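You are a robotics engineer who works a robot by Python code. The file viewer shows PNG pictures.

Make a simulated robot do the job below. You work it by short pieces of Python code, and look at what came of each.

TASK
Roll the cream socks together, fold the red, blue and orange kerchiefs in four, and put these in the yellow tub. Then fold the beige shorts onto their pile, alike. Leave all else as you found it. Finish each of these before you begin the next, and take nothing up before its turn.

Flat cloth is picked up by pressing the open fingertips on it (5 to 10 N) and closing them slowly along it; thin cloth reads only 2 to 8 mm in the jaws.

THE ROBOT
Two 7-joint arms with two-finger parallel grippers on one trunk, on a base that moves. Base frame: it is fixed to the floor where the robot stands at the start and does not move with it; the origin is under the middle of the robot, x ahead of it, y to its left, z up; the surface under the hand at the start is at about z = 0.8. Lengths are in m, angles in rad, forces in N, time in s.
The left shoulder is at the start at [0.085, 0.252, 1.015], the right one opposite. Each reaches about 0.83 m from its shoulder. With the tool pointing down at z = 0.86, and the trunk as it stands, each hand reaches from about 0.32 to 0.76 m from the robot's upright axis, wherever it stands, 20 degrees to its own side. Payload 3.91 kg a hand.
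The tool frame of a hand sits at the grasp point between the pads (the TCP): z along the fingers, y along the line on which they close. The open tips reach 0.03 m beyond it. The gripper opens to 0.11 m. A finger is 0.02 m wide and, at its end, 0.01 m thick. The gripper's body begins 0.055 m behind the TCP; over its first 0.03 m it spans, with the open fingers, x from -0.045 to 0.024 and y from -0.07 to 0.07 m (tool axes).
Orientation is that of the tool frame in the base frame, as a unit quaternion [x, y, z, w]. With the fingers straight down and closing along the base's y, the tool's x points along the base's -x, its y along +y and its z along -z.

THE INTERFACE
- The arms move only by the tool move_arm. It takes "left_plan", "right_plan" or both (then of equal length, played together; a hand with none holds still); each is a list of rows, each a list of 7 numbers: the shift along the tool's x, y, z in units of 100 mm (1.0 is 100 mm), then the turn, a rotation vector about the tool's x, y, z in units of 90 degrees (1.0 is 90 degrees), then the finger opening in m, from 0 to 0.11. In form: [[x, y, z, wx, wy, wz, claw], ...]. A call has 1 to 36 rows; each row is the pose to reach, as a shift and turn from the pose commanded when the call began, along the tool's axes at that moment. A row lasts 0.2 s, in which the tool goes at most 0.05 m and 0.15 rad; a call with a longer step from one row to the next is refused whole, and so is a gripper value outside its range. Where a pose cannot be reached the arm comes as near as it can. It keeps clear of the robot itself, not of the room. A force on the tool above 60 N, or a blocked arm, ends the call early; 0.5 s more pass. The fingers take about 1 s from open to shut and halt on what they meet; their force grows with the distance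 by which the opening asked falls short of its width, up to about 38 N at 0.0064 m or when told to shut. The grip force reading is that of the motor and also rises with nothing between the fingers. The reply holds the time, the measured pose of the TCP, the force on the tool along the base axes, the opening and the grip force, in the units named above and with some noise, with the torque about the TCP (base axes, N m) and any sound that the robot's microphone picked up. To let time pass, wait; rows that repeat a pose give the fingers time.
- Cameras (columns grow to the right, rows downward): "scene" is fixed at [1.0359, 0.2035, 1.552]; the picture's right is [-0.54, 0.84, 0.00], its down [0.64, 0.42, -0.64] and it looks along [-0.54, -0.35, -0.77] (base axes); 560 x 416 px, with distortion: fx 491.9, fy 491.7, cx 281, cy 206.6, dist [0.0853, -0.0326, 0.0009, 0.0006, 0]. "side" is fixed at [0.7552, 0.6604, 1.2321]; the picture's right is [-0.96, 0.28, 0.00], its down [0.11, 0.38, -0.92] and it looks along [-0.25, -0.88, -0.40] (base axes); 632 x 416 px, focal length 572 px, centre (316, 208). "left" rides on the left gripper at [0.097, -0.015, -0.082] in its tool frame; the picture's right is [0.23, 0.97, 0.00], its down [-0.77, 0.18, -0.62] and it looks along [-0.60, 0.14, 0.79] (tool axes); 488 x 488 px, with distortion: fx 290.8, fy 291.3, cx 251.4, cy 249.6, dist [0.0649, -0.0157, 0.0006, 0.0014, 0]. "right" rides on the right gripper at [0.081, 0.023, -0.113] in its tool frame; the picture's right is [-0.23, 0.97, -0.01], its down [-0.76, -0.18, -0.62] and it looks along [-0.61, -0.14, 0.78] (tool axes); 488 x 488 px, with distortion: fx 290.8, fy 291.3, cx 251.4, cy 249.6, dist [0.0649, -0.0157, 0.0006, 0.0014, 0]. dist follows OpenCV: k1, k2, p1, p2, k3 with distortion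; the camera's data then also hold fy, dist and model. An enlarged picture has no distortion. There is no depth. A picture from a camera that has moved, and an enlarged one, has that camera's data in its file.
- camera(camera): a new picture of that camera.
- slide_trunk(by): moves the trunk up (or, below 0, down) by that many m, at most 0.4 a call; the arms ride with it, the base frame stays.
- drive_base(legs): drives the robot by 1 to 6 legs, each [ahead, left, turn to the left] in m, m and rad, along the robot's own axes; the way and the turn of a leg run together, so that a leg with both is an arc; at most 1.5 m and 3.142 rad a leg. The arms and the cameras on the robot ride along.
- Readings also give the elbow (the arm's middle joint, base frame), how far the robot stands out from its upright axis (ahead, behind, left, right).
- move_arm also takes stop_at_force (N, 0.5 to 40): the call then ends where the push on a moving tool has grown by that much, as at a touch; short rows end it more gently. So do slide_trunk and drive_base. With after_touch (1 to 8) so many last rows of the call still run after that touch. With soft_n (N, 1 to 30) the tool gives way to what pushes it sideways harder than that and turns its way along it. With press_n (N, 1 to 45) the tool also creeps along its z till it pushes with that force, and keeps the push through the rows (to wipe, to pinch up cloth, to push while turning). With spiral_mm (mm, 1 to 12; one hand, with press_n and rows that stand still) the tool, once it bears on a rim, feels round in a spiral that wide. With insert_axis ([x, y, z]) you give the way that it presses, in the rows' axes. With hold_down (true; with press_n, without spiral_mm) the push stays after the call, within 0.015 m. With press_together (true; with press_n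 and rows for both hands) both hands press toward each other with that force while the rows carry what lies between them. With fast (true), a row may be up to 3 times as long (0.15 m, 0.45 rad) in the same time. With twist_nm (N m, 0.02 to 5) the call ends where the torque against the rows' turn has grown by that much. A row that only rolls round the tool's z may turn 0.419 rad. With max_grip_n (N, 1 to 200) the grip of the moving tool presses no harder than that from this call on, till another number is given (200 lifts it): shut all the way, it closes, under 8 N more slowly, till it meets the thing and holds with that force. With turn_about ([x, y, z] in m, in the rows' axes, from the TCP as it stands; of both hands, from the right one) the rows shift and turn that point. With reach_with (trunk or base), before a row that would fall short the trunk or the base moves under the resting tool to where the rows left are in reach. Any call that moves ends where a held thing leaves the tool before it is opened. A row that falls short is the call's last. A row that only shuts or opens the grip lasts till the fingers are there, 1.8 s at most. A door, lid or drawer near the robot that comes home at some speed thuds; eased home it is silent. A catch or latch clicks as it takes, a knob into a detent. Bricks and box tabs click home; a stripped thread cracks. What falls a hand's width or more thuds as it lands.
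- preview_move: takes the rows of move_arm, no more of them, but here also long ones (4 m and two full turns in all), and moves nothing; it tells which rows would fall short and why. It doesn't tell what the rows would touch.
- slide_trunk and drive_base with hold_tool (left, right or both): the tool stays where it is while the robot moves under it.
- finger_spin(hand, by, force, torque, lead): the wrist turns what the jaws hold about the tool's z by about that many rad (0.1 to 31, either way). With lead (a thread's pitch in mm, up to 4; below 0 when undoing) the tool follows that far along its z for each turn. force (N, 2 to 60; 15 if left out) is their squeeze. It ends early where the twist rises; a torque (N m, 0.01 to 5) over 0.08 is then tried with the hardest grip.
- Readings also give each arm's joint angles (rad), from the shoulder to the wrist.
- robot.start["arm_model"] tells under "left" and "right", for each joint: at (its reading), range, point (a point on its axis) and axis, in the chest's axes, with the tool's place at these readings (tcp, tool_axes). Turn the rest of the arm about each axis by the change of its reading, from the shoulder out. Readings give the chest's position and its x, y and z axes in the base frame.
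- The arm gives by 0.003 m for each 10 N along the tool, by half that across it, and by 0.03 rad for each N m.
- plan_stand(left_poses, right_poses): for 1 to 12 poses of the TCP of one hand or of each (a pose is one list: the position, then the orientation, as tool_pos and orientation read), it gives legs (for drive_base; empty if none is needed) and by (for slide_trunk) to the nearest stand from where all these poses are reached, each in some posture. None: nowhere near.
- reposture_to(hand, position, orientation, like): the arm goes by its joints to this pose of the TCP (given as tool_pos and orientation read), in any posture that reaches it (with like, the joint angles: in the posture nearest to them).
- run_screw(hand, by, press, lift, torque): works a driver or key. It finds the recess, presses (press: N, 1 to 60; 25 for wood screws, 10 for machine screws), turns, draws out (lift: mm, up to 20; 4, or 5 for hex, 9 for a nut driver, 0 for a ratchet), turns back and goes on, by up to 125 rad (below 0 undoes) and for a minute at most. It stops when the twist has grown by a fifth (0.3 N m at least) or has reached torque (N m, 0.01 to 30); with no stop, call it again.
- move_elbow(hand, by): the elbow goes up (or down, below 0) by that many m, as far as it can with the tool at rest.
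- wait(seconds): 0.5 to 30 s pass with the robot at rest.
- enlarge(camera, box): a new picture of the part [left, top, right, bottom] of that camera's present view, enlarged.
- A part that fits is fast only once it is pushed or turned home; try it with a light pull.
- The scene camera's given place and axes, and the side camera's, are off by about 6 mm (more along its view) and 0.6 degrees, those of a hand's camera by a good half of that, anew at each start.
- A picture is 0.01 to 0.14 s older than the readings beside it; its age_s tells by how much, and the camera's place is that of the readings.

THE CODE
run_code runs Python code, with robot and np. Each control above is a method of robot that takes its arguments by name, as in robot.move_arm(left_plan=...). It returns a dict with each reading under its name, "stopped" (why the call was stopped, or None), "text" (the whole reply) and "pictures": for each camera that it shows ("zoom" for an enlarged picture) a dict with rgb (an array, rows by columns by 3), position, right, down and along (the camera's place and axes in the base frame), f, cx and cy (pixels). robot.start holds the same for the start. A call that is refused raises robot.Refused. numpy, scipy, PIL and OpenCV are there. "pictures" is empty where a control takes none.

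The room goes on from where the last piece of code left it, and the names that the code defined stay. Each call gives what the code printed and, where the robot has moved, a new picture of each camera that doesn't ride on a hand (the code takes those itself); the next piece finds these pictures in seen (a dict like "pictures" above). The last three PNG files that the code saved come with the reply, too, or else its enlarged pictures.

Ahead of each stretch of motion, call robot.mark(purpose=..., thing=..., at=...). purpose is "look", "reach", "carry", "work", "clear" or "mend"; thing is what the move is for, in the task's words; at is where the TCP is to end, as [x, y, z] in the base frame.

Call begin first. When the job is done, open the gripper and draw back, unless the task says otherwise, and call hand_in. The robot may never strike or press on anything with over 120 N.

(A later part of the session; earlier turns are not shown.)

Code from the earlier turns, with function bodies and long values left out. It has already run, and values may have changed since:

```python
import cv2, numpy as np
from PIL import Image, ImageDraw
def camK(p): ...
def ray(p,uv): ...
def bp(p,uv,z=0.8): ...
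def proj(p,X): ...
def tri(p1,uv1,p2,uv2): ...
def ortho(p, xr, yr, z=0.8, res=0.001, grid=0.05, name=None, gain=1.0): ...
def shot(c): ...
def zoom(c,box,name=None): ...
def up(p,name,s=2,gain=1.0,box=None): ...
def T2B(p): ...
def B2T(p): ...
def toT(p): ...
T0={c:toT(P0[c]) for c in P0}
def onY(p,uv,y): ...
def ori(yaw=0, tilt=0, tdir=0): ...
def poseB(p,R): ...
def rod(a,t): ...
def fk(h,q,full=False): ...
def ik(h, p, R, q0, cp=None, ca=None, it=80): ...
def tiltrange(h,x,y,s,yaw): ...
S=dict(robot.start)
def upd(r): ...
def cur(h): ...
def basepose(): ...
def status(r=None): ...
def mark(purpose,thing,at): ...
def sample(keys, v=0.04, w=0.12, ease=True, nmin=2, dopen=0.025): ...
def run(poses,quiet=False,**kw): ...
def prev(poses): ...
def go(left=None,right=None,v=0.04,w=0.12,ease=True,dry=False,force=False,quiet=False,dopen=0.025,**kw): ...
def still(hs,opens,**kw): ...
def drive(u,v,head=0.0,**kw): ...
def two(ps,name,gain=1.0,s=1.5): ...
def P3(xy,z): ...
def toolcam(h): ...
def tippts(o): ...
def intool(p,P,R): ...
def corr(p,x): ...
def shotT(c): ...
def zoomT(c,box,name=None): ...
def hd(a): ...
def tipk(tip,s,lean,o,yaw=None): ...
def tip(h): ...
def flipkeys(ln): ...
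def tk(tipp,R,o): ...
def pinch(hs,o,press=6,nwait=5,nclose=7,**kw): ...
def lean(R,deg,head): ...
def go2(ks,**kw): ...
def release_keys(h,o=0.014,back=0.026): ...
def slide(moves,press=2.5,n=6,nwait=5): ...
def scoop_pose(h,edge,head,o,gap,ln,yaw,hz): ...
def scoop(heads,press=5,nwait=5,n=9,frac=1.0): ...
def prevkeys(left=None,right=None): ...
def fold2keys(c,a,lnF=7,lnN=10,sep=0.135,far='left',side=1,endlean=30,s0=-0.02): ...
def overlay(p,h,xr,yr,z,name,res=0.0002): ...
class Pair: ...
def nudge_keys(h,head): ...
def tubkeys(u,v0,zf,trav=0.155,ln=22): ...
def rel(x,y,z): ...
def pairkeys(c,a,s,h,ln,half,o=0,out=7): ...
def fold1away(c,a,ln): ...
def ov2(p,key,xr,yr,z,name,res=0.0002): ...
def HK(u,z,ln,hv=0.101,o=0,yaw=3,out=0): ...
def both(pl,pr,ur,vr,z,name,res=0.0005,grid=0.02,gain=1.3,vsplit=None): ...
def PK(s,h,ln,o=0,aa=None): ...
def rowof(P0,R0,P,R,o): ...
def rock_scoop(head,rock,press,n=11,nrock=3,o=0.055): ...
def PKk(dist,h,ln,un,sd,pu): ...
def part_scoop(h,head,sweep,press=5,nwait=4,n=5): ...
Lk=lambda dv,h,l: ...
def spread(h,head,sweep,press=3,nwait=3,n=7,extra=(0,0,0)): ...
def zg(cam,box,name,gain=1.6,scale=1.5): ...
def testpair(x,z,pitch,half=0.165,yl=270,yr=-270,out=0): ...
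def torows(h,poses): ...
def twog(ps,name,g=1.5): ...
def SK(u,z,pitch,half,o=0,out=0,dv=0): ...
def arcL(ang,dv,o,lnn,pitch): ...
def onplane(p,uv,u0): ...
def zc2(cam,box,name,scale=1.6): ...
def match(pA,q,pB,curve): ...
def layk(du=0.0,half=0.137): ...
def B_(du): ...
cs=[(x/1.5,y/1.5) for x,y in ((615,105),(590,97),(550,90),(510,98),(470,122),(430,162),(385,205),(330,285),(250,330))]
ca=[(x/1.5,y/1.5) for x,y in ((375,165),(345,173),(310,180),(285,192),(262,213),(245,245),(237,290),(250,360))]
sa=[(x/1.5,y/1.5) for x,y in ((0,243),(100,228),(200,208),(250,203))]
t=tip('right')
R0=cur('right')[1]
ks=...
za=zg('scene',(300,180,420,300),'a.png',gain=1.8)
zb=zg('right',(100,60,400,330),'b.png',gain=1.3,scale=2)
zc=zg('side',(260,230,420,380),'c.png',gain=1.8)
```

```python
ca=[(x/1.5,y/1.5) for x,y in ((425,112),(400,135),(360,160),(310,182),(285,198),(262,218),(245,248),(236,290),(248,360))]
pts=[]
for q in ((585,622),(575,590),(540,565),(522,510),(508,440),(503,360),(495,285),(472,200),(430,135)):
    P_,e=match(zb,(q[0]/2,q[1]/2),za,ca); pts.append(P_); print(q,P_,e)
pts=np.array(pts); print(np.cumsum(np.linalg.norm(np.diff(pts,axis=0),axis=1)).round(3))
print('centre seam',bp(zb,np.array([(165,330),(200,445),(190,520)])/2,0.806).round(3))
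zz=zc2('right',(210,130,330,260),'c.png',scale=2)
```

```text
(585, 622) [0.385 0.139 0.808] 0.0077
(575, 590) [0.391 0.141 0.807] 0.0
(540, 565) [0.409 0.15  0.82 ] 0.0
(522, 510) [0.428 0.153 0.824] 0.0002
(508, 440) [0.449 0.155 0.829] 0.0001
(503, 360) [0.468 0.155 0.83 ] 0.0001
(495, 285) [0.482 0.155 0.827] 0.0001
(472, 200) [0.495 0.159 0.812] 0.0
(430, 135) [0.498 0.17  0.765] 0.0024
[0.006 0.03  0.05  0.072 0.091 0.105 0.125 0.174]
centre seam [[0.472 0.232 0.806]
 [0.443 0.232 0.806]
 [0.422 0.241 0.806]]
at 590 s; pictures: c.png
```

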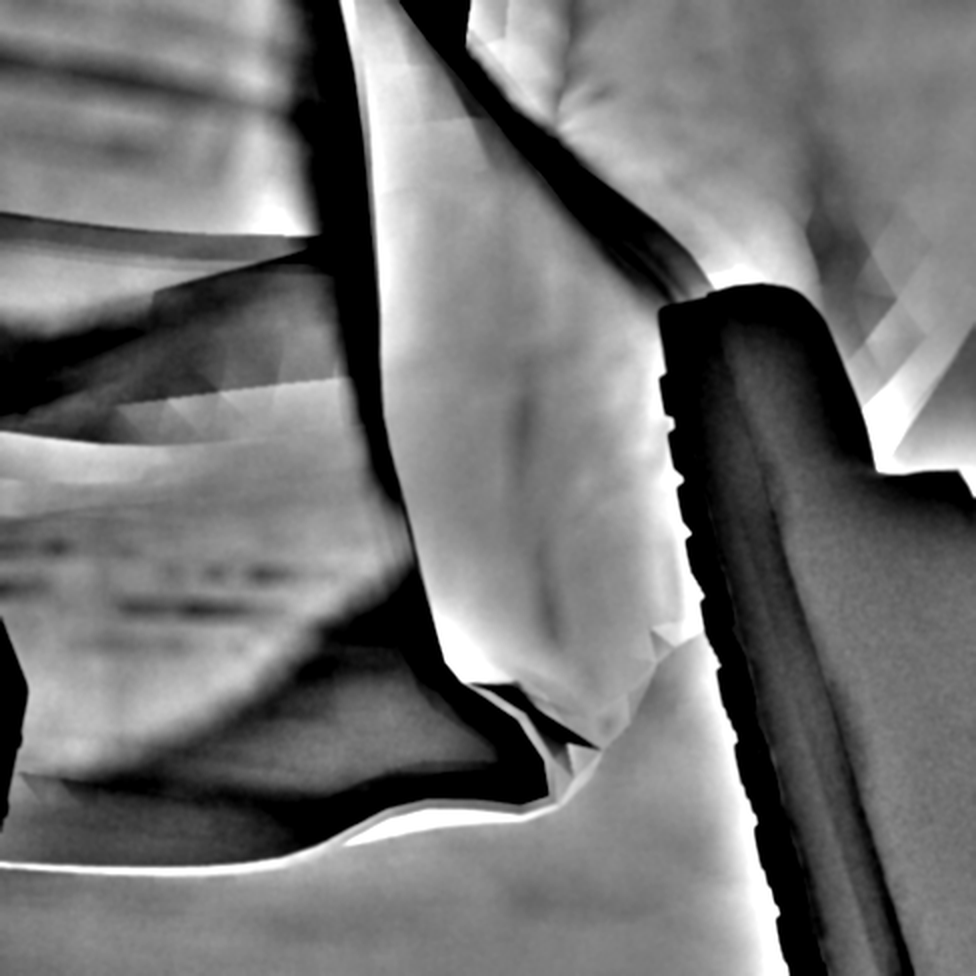

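```python
Rg=ori(-180,28,-90); zg_=Rg.apply([0,0,1]); tg=np.array([0.471,0.1445,0.825])
ks=[tk(tg-0.04*zg_,Rg,0.032),tk(tg,Rg,0.03)]
mark('reach','beige shorts',ks[-1][0])
go(right=ks,v=[0.025,0.015],w=0.13)
zb=zg('right',(130,90,380,330),'b.png',gain=1.3,scale=2); za=zg('scene',(300,180,420,300),'a.png',gain=1.8)
```

```text
9 rows; preview: every row is in reach
left p [0.4138 0.4025 0.8482] z [ 0.04 -0.   -1.  ] yaw -90.0 open 0.003 grip 37.8 F [-1.  -0.3  0.7] elb [0.34 0.66 1.2 ]
right p [0.4708 0.1588 0.8516] z [ 0.   -0.47 -0.88] yaw -180.3 open 0.0295 grip 0.1 F [ 5.8  0.6 -5.9] elb [ 0.41 -0.04  1.11]
t 592.2 base [0.006 0.274 0.005]
at 592 s; pictures: scene, side, b.png, a.png
```

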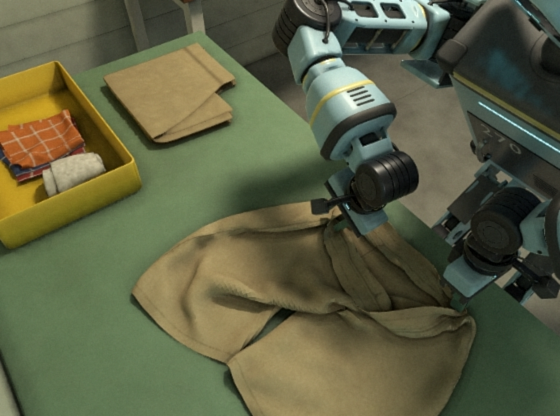

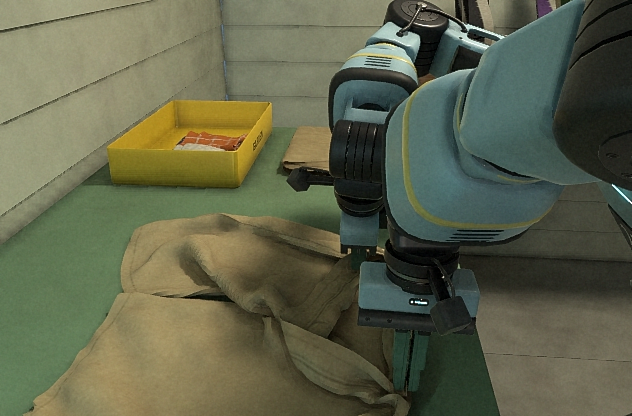

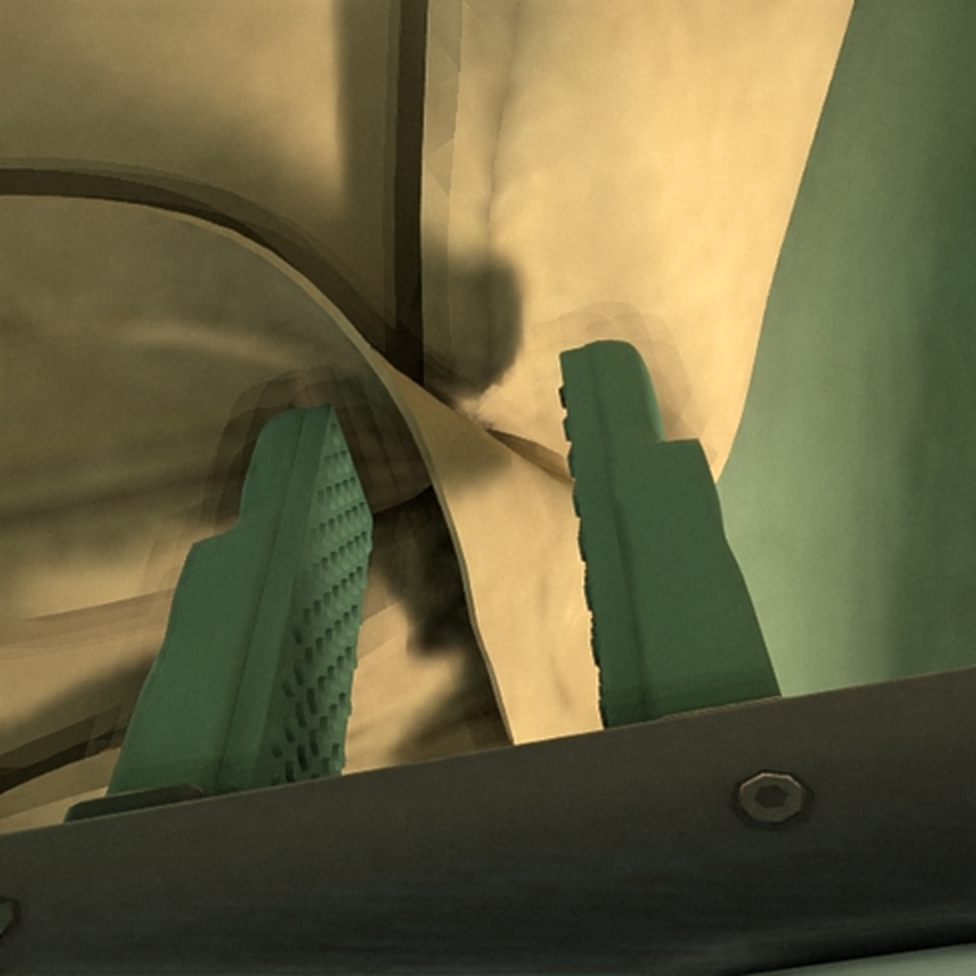

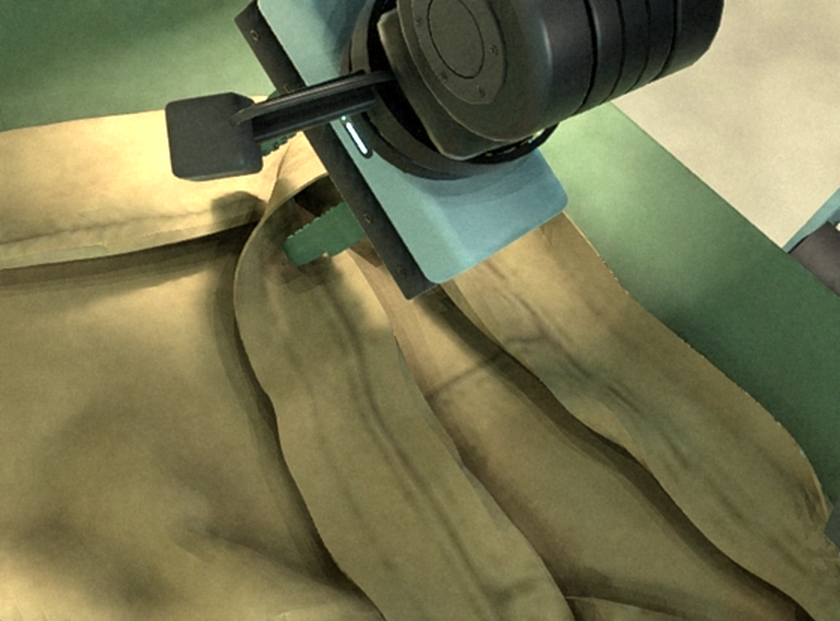

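```python
P_,R_=cur('right')
mark('work','beige shorts',(0.50,0.085,0.96))
go(right=[(P_+0.004*zg_,R_,0.012),(P_+0.005*zg_,R_,0.0)],dopen=0.01)
vc=0.252
def SK2(u,z,pitch,half,o=0): 
    return (tk((u,vc+half,z+0.002),lean(ori(270),pitch,0),o),tk((u,vc-half,z),lean(ori(-180),pitch,0),o))
if S['right_opening']>0.0005:
    k1=(tk((0.435,0.408,0.855),lean(ori(270),4,0),0),tk((0.465,0.125,0.86),lean(ori(-180,14,-90),4,0),0))
    ks=[k1,SK2(0.50,0.93,14,0.163)]
    full=ks+[SK2(0.63,1.07,32,0.168),SK2(0.755,1.21,52,0.168)]
    print(go(left=[k[0] for k in full],right=[k[1] for k in full],dry=True,v=0.03))
    go2(ks,v=[0.02,0.025])
    twog([shotT('left'),shotT('right')],'c.png',g=1.2)
```

```text
5 rows; preview: every row is in reach
left p [0.4138 0.4027 0.8482] z [ 0.04 -0.   -1.  ] yaw -90.0 open 0.003 grip 38.2 F [-1.1 -0.3  0.7] elb [0.34 0.66 1.2 ]
right p [0.4704 0.1563 0.8473] z [ 0.   -0.47 -0.88] yaw -180.3 open 0.002 grip 38.2 F [ 5.9  0.6 -5.6] elb [ 0.41 -0.04  1.11]
t 593.8 base [0.006 0.274 0.005]
19 rows; preview: every row is in reach
True
8 rows; preview: every row is in reach
left p [0.4935 0.4139 0.9605] z [ 0.24  0.   -0.97] yaw -90.2 open 0.003 grip 36.9 F [-1.  -0.4 -0.9] elb [0.34 0.7  1.15]
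right p [0.4935 0.0886 0.9582] z [ 0.24  0.   -0.97] yaw -179.9 open 0.002 grip 38.2 F [ 6.9  0.3 -6.1] elb [ 0.32 -0.19  1.13]
t 595.9 base [0.006 0.274 0.005]
at 596 s; pictures: scene, side, c.png
```

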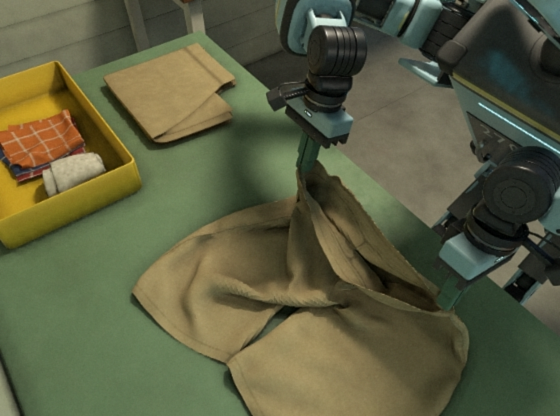

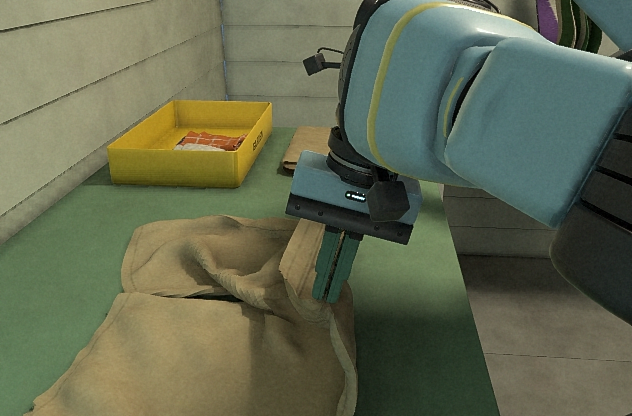

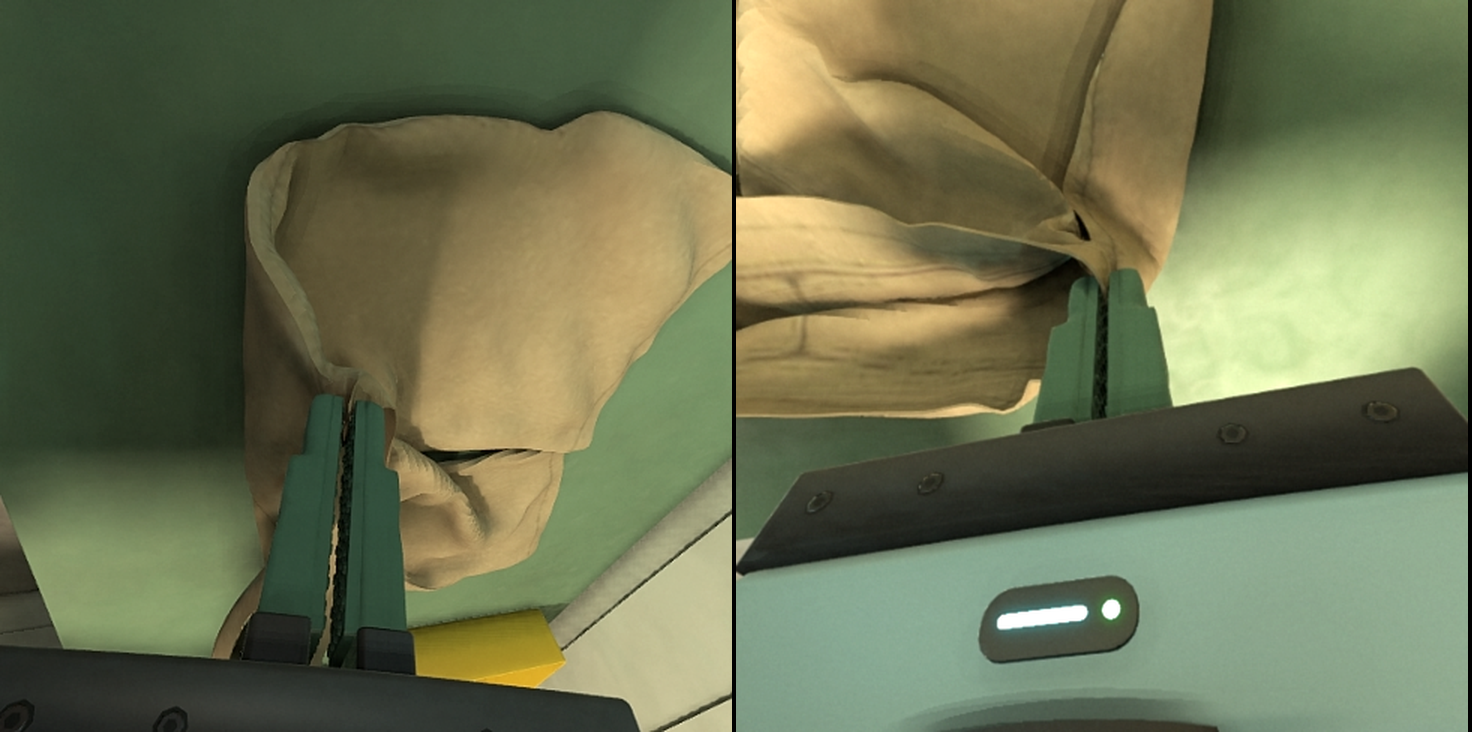

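```python
import inspect
status()
```

```text
left p [0.4935 0.4139 0.9605] z [ 0.24  0.   -0.97] yaw -90.2 open 0.003 grip 36.9 F [-1.  -0.4 -0.9] elb [0.34 0.7  1.15]
right p [0.4935 0.0886 0.9582] z [ 0.24  0.   -0.97] yaw -179.9 open 0.002 grip 38.2 F [ 6.9  0.3 -6.1] elb [ 0.32 -0.19  1.13]
t 595.9 base [0.006 0.274 0.005]
at 596 s; pictures: none, as the robot has not moved
```

```python
ps=shotT('scene'); pd=shotT('side')
Image.fromarray(ps['rgb']).resize((1120,832),Image.LANCZOS).save('a.png')
Image.fromarray(pd['rgb']).resize((1264,832),Image.LANCZOS).save('b.png')
Image.fromarray(T0['scene']['rgb']).resize((1120,832),Image.LANCZOS).save('c.png')
```

```text
at 596 s; pictures: a.png, b.png, c.png
```

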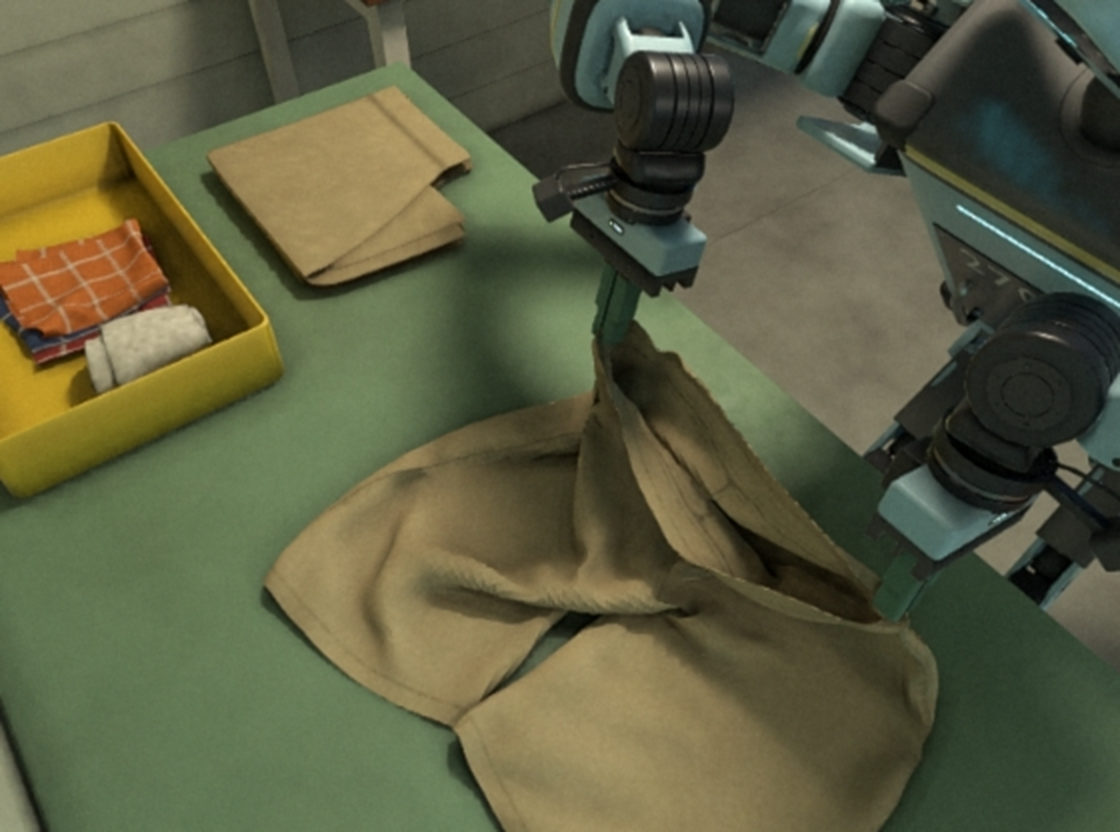

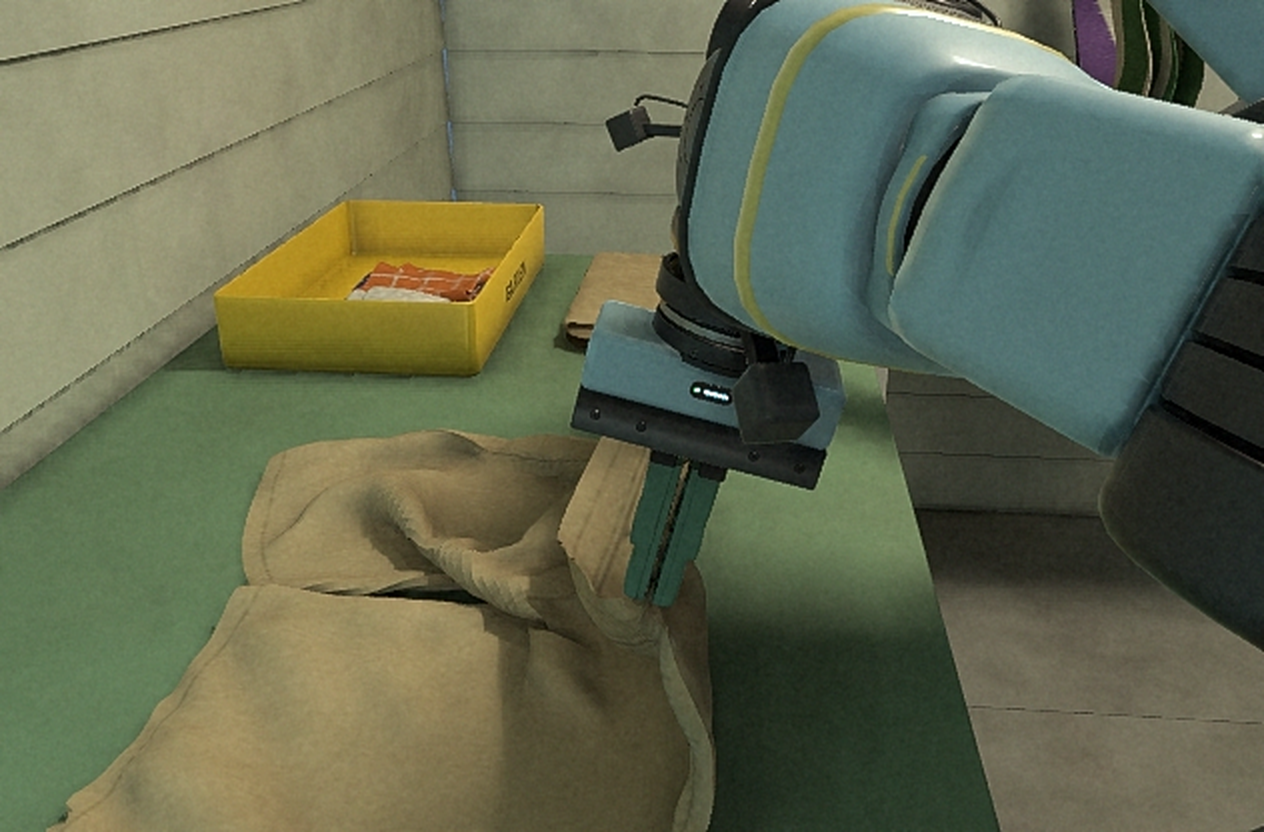

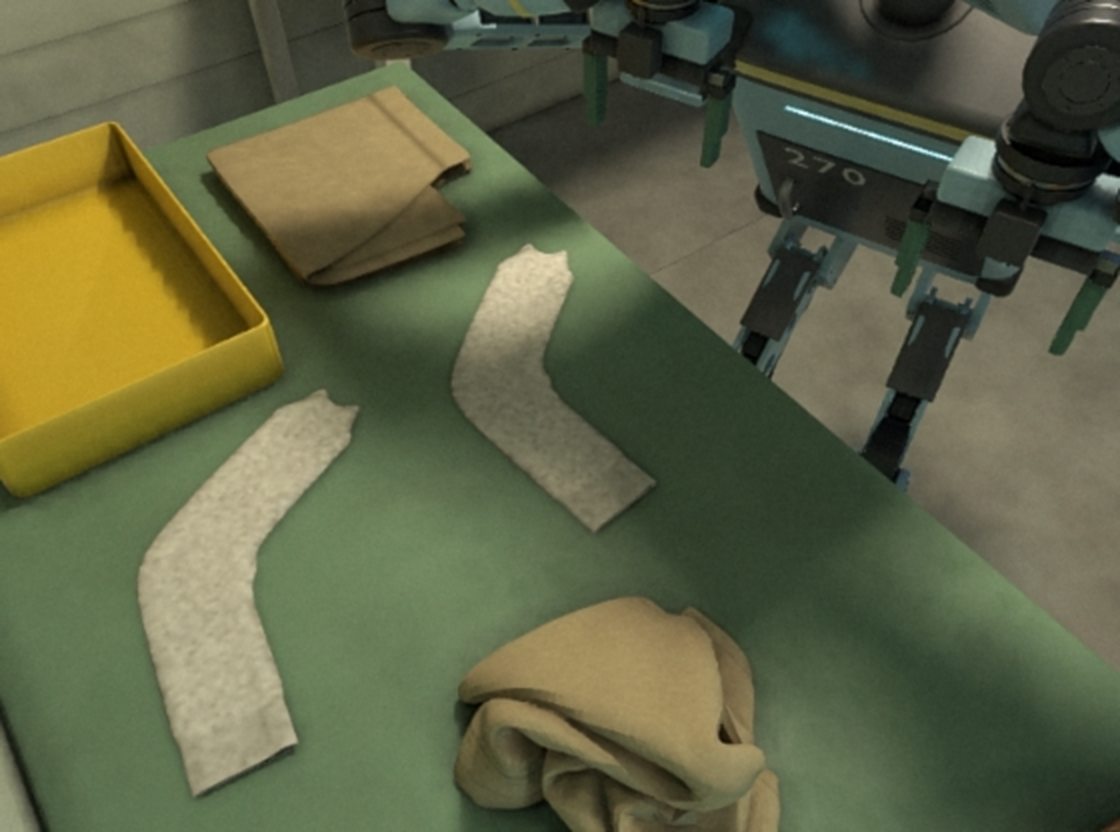

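```python
mark('work','beige shorts',(0.755,vc,1.22))
r=go2([SK2(0.63,1.07,32,0.168),SK2(0.755,1.21,52,0.170)],v=0.035)
```

```text
12 rows; preview: every row is in reach
left p [0.7321 0.423  1.2298] z [ 0.79  0.   -0.62] yaw -90.2 open 0.003 grip 38.0 F [-1.1 -1.6 -1.3] elb [0.37 0.58 1.19]
right p [0.7312 0.0816 1.2285] z [ 0.79  0.   -0.61] yaw -180.0 open 0.002 grip 37.4 F [ 6.1  2.6 -6.3] elb [ 0.36 -0.07  1.19]
t 599.1 base [0.006 0.274 0.005]
at 599 s; pictures: scene, side
```

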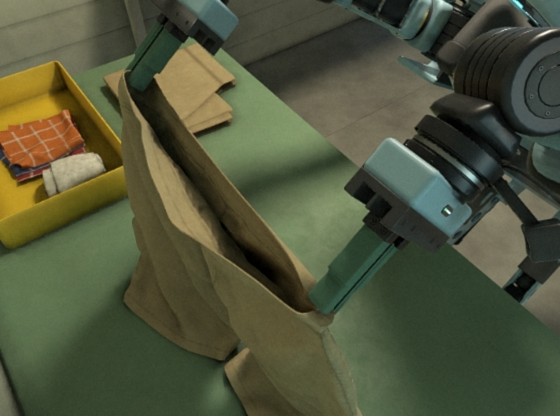

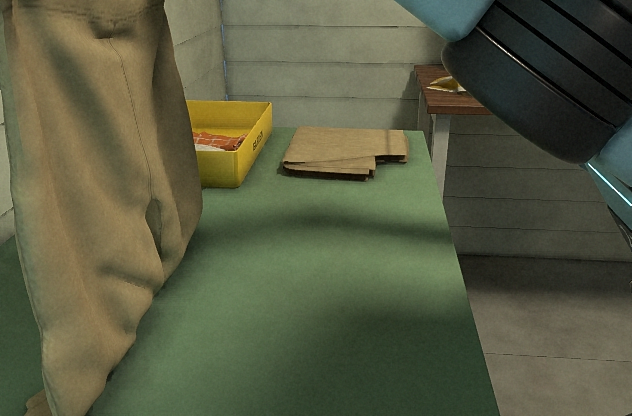

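```python
ps=shotT('scene'); pd=shotT('side'); pr=shotT('right'); pl=shotT('left')
Image.fromarray(np.clip(ps['rgb']*1.3,0,255).astype(np.uint8)).resize((1120,832),Image.LANCZOS).save('a.png')
Image.fromarray(np.clip(pd['rgb']*1.2,0,255).astype(np.uint8)).resize((1264,832),Image.LANCZOS).save('b.png')
Image.fromarray(np.clip(np.hstack([pl['rgb'],pr['rgb']])*1.3,0,255).astype(np.uint8)).resize((1464,732),Image.LANCZOS).save('c.png')
```

```text
at 600 s; pictures: a.png, b.png, c.png
```

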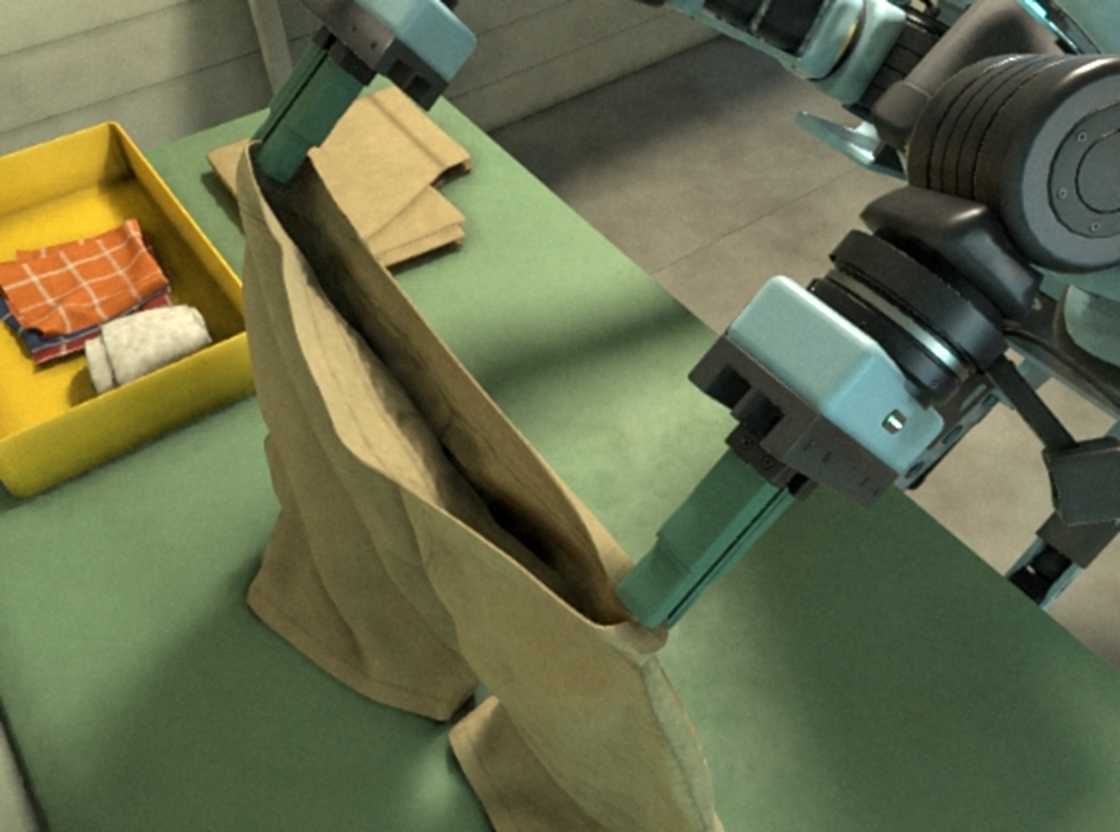

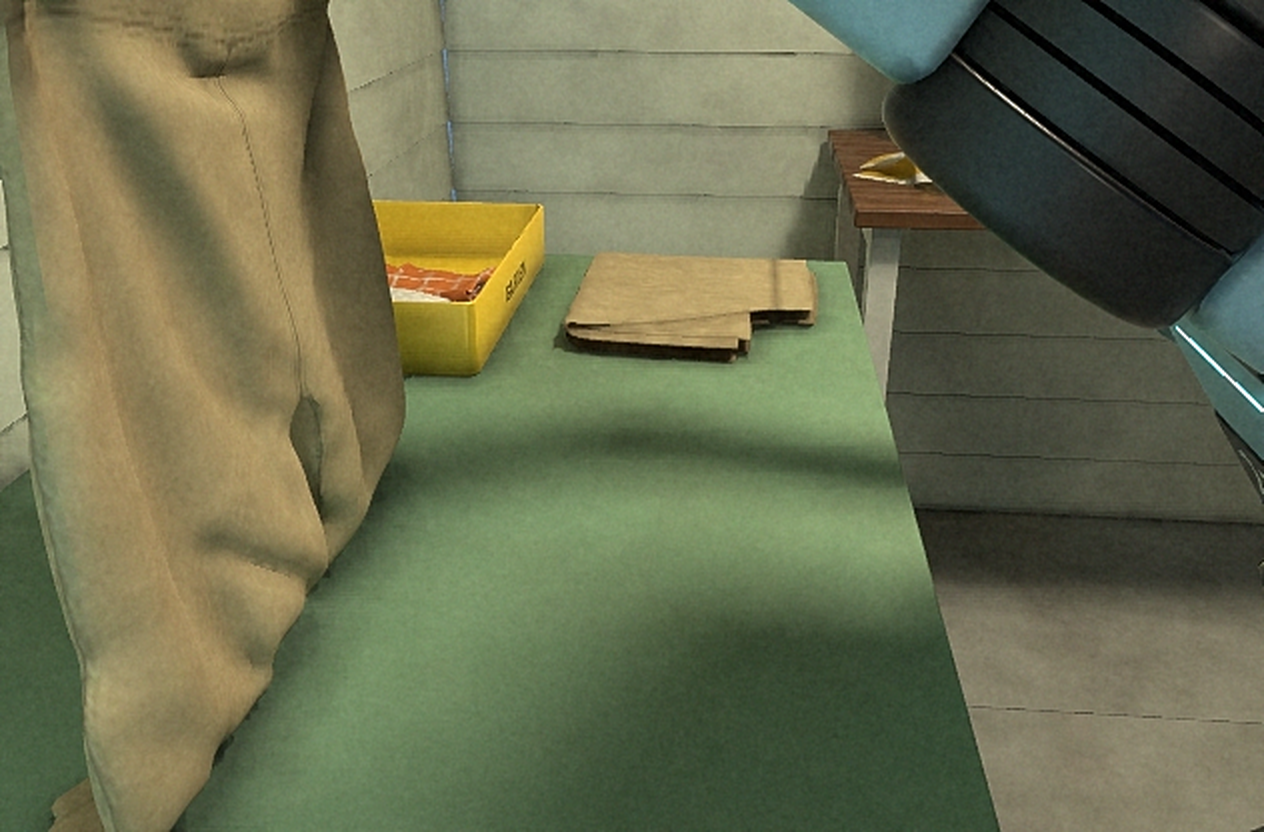

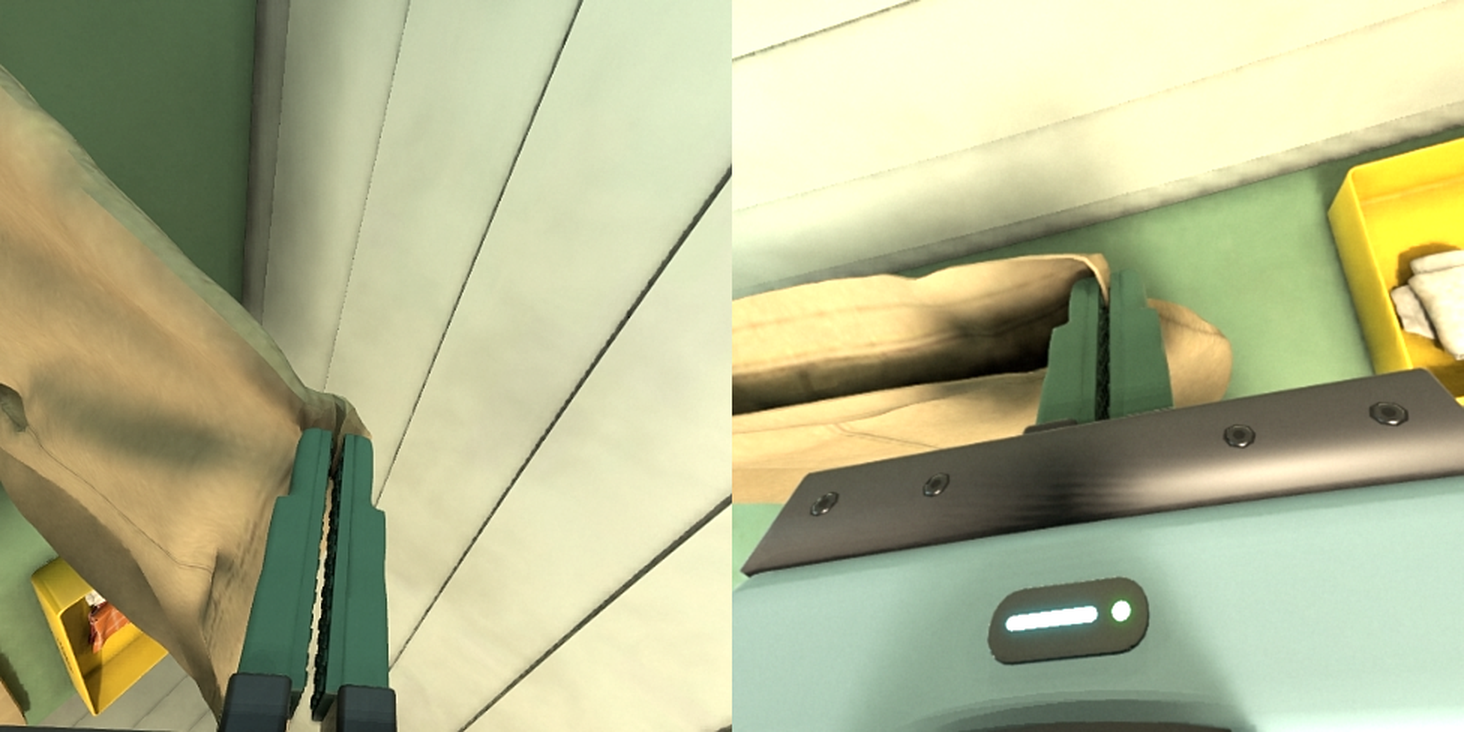

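```python
for k in (SK2(0.775,1.30,62,0.170),SK2(0.765,1.30,62,0.170)):
    print(go2([k],v=0.03,dry=True))
```

```text
5 rows; preview: every row is in reach
True
5 rows; preview: every row is in reach
True
at 600 s; pictures: scene, side
```

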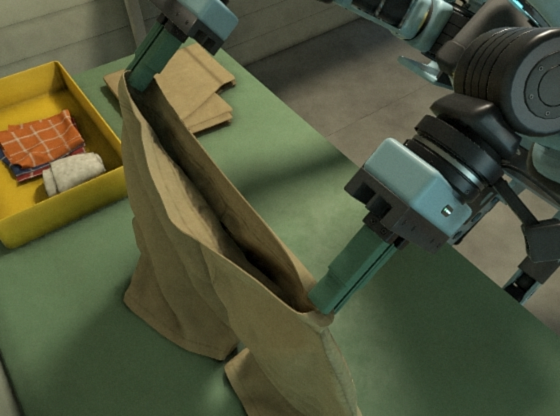

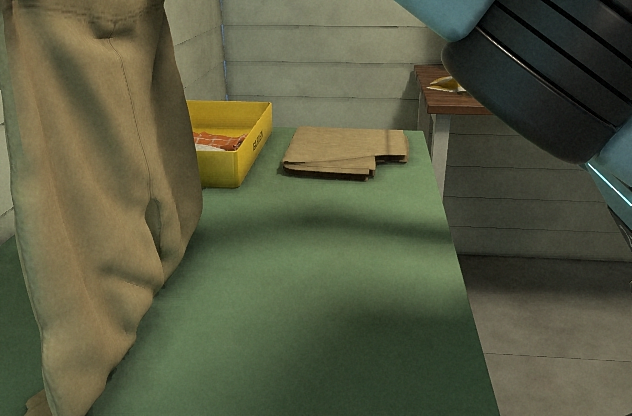

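```python
mark('work','beige shorts',(0.775,vc,1.31))
r=go2([SK2(0.78,1.305,62,0.170)],v=0.03)
ps=shotT('scene'); pd=shotT('side'); pr=shotT('right'); pl=shotT('left')
Image.fromarray(np.clip(ps['rgb']*1.3,0,255).astype(np.uint8)).resize((1120,832),Image.LANCZOS).save('a.png')
Image.fromarray(np.clip(pd['rgb']*1.2,0,255).astype(np.uint8)).resize((1264,832),Image.LANCZOS).save('b.png')
Image.fromarray(np.clip(np.hstack([pl['rgb'],pr['rgb']])*1.0,0,255).astype(np.uint8)).resize((1464,732),Image.LANCZOS).save('c.png')
```

```text
5 rows; preview: every row is in reach
left p [0.7534 0.422  1.3199] z [ 0.88  0.   -0.47] yaw -89.7 open 0.003 grip 37.5 F [-0.9 -1.5 -1.4] elb [0.35 0.48 1.22]
right p [0.7532 0.0817 1.3194] z [ 0.88 -0.   -0.47] yaw -179.9 open 0.002 grip 38.4 F [ 5.6  3.3 -6.4] elb [0.36 0.   1.22]
t 601.5 base [0.006 0.274 0.005]
at 604 s; pictures: scene, side, a.png, b.png, c.png
```

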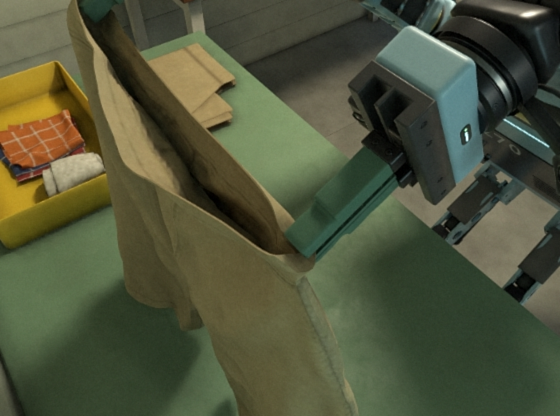

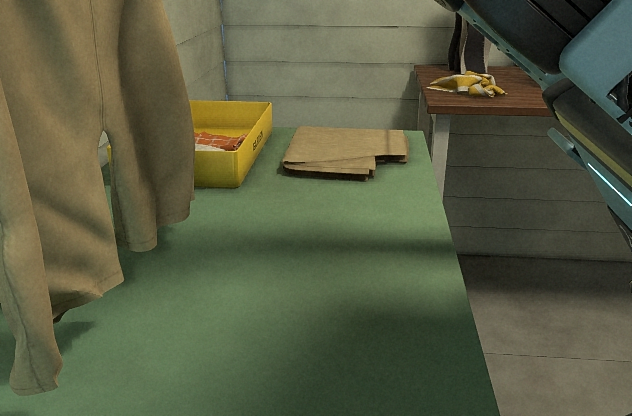

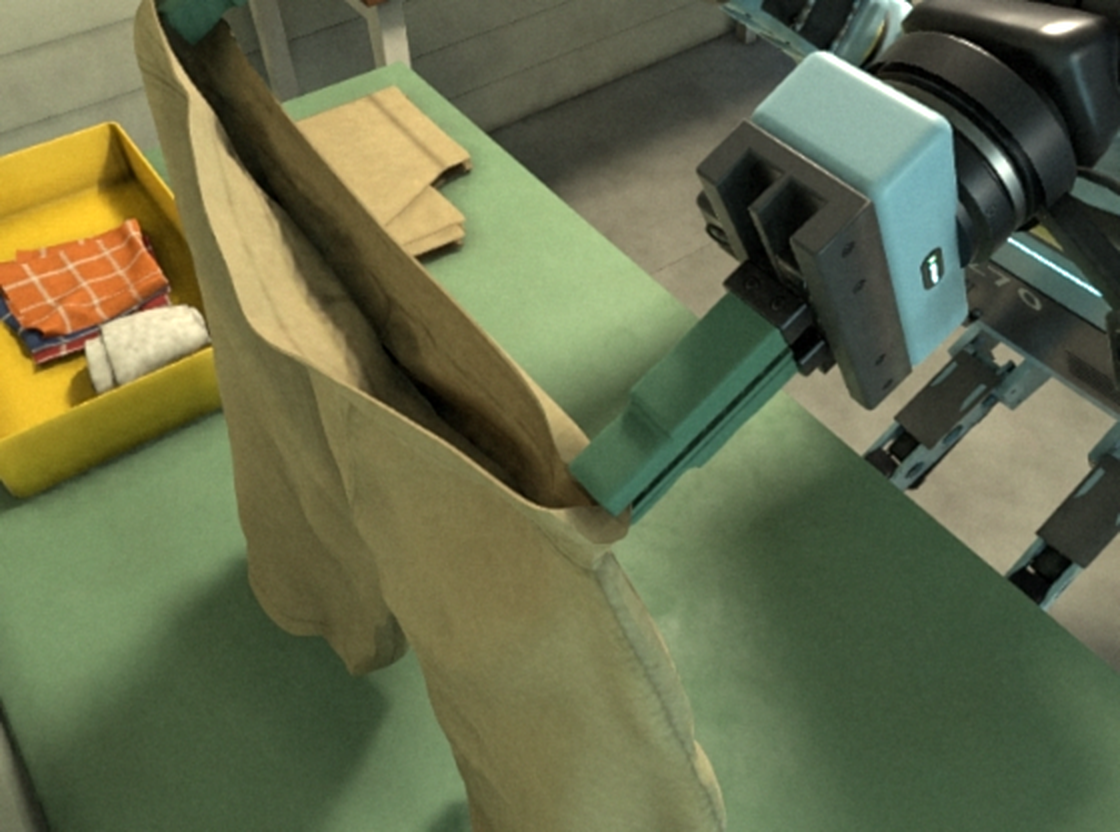

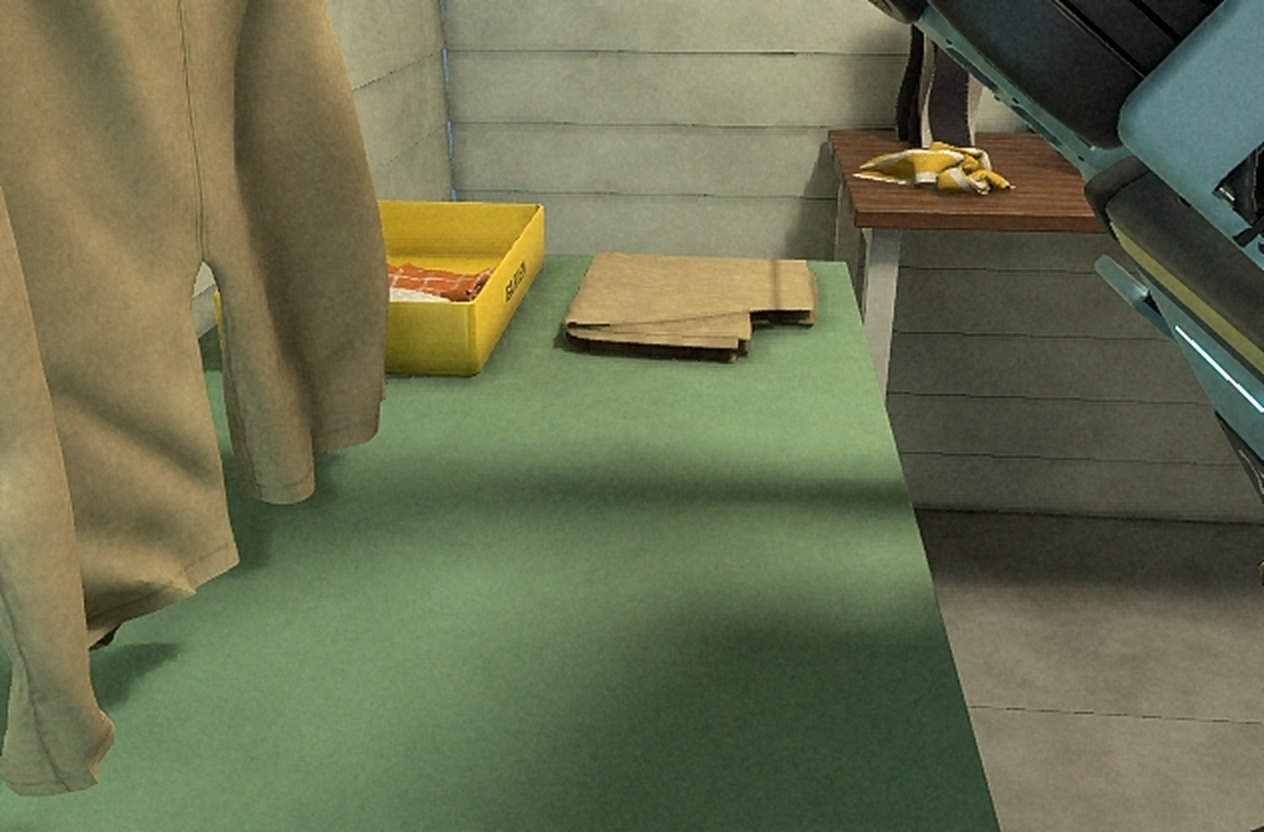

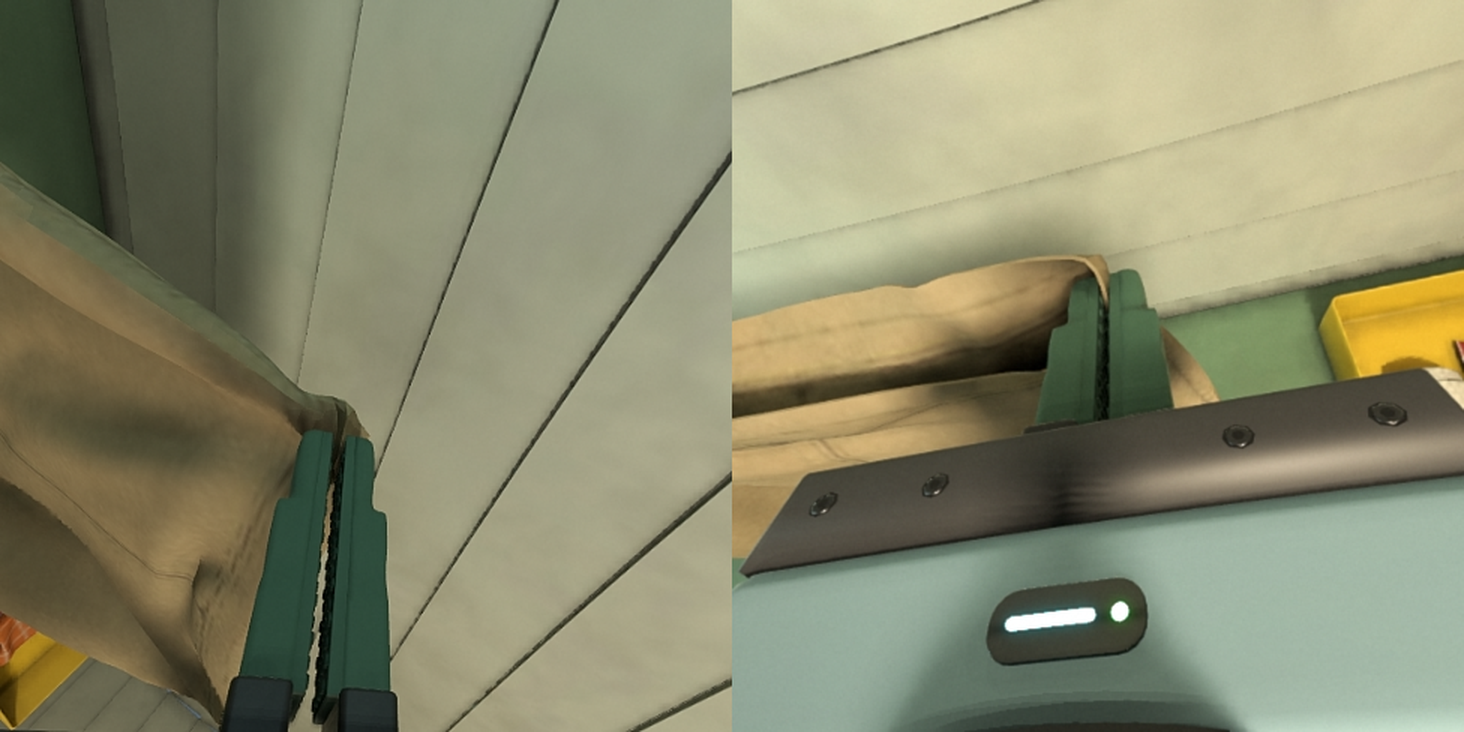

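```python
mark('carry','beige shorts',(0.93,0.228,1.32))
r=drive(0.18,0.25)
```

```text
left p [0.9356 0.3973 1.319 ] z [ 0.88 -0.   -0.48] yaw -89.9 open 0.003 grip 38.1 F [-0.9 -1.8 -1.2] elb [0.53 0.45 1.22]
right p [0.935  0.0568 1.3174] z [ 0.88 -0.   -0.47] yaw -180.1 open 0.002 grip 38.0 F [ 6.2  2.9 -6.3] elb [ 0.54 -0.02  1.22]
t 606.1 base [0.188 0.256 0.004]
at 606 s; pictures: scene, side
```

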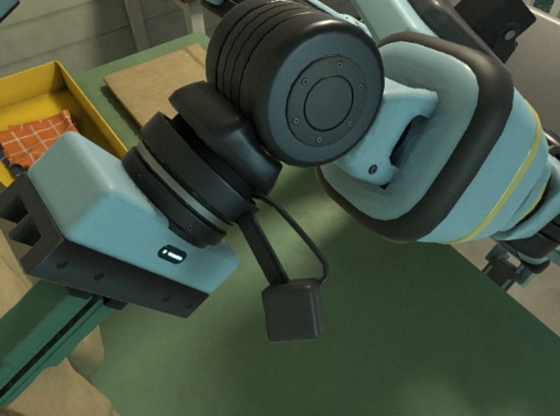

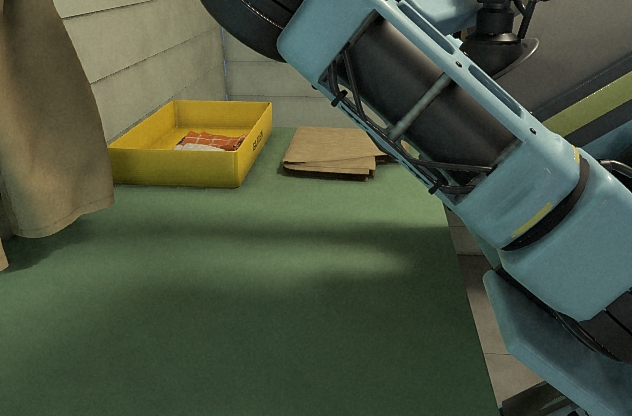

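```python
vc=0.227
mark('work','beige shorts',(0.72,vc,1.08))
ks=[SK2(0.925,1.275,59,0.169),SK2(0.855,1.21,53,0.169),SK2(0.735,1.06,42,0.169)]
r=go2(ks,v=0.03)
ps=shotT('scene'); pd=shotT('side'); pr=shotT('right'); pl=shotT('left')
Image.fromarray(np.clip(ps['rgb']*1.3,0,255).astype(np.uint8)).resize((1120,832),Image.LANCZOS).save('a.png')
Image.fromarray(np.clip(np.hstack([pl['rgb'],pr['rgb']])*1.0,0,255).astype(np.uint8)).resize((1464,732),Image.LANCZOS).save('c.png')
```

```text
13 rows; preview: every row is in reach
left p [0.7141 0.3961 1.0845] z [ 0.67  0.   -0.74] yaw -89.9 open 0.003 grip 37.8 F [-0.9 -0.4 -0.9] elb [0.53 0.68 1.13]
right p [0.7149 0.0578 1.0824] z [ 0.67 -0.   -0.74] yaw -180.1 open 0.002 grip 37.7 F [ 6.4  1.3 -5.6] elb [ 0.5  -0.22  1.12]
t 610.5 base [0.188 0.256 0.004]
at 611 s; pictures: scene, side, a.png, c.png
```

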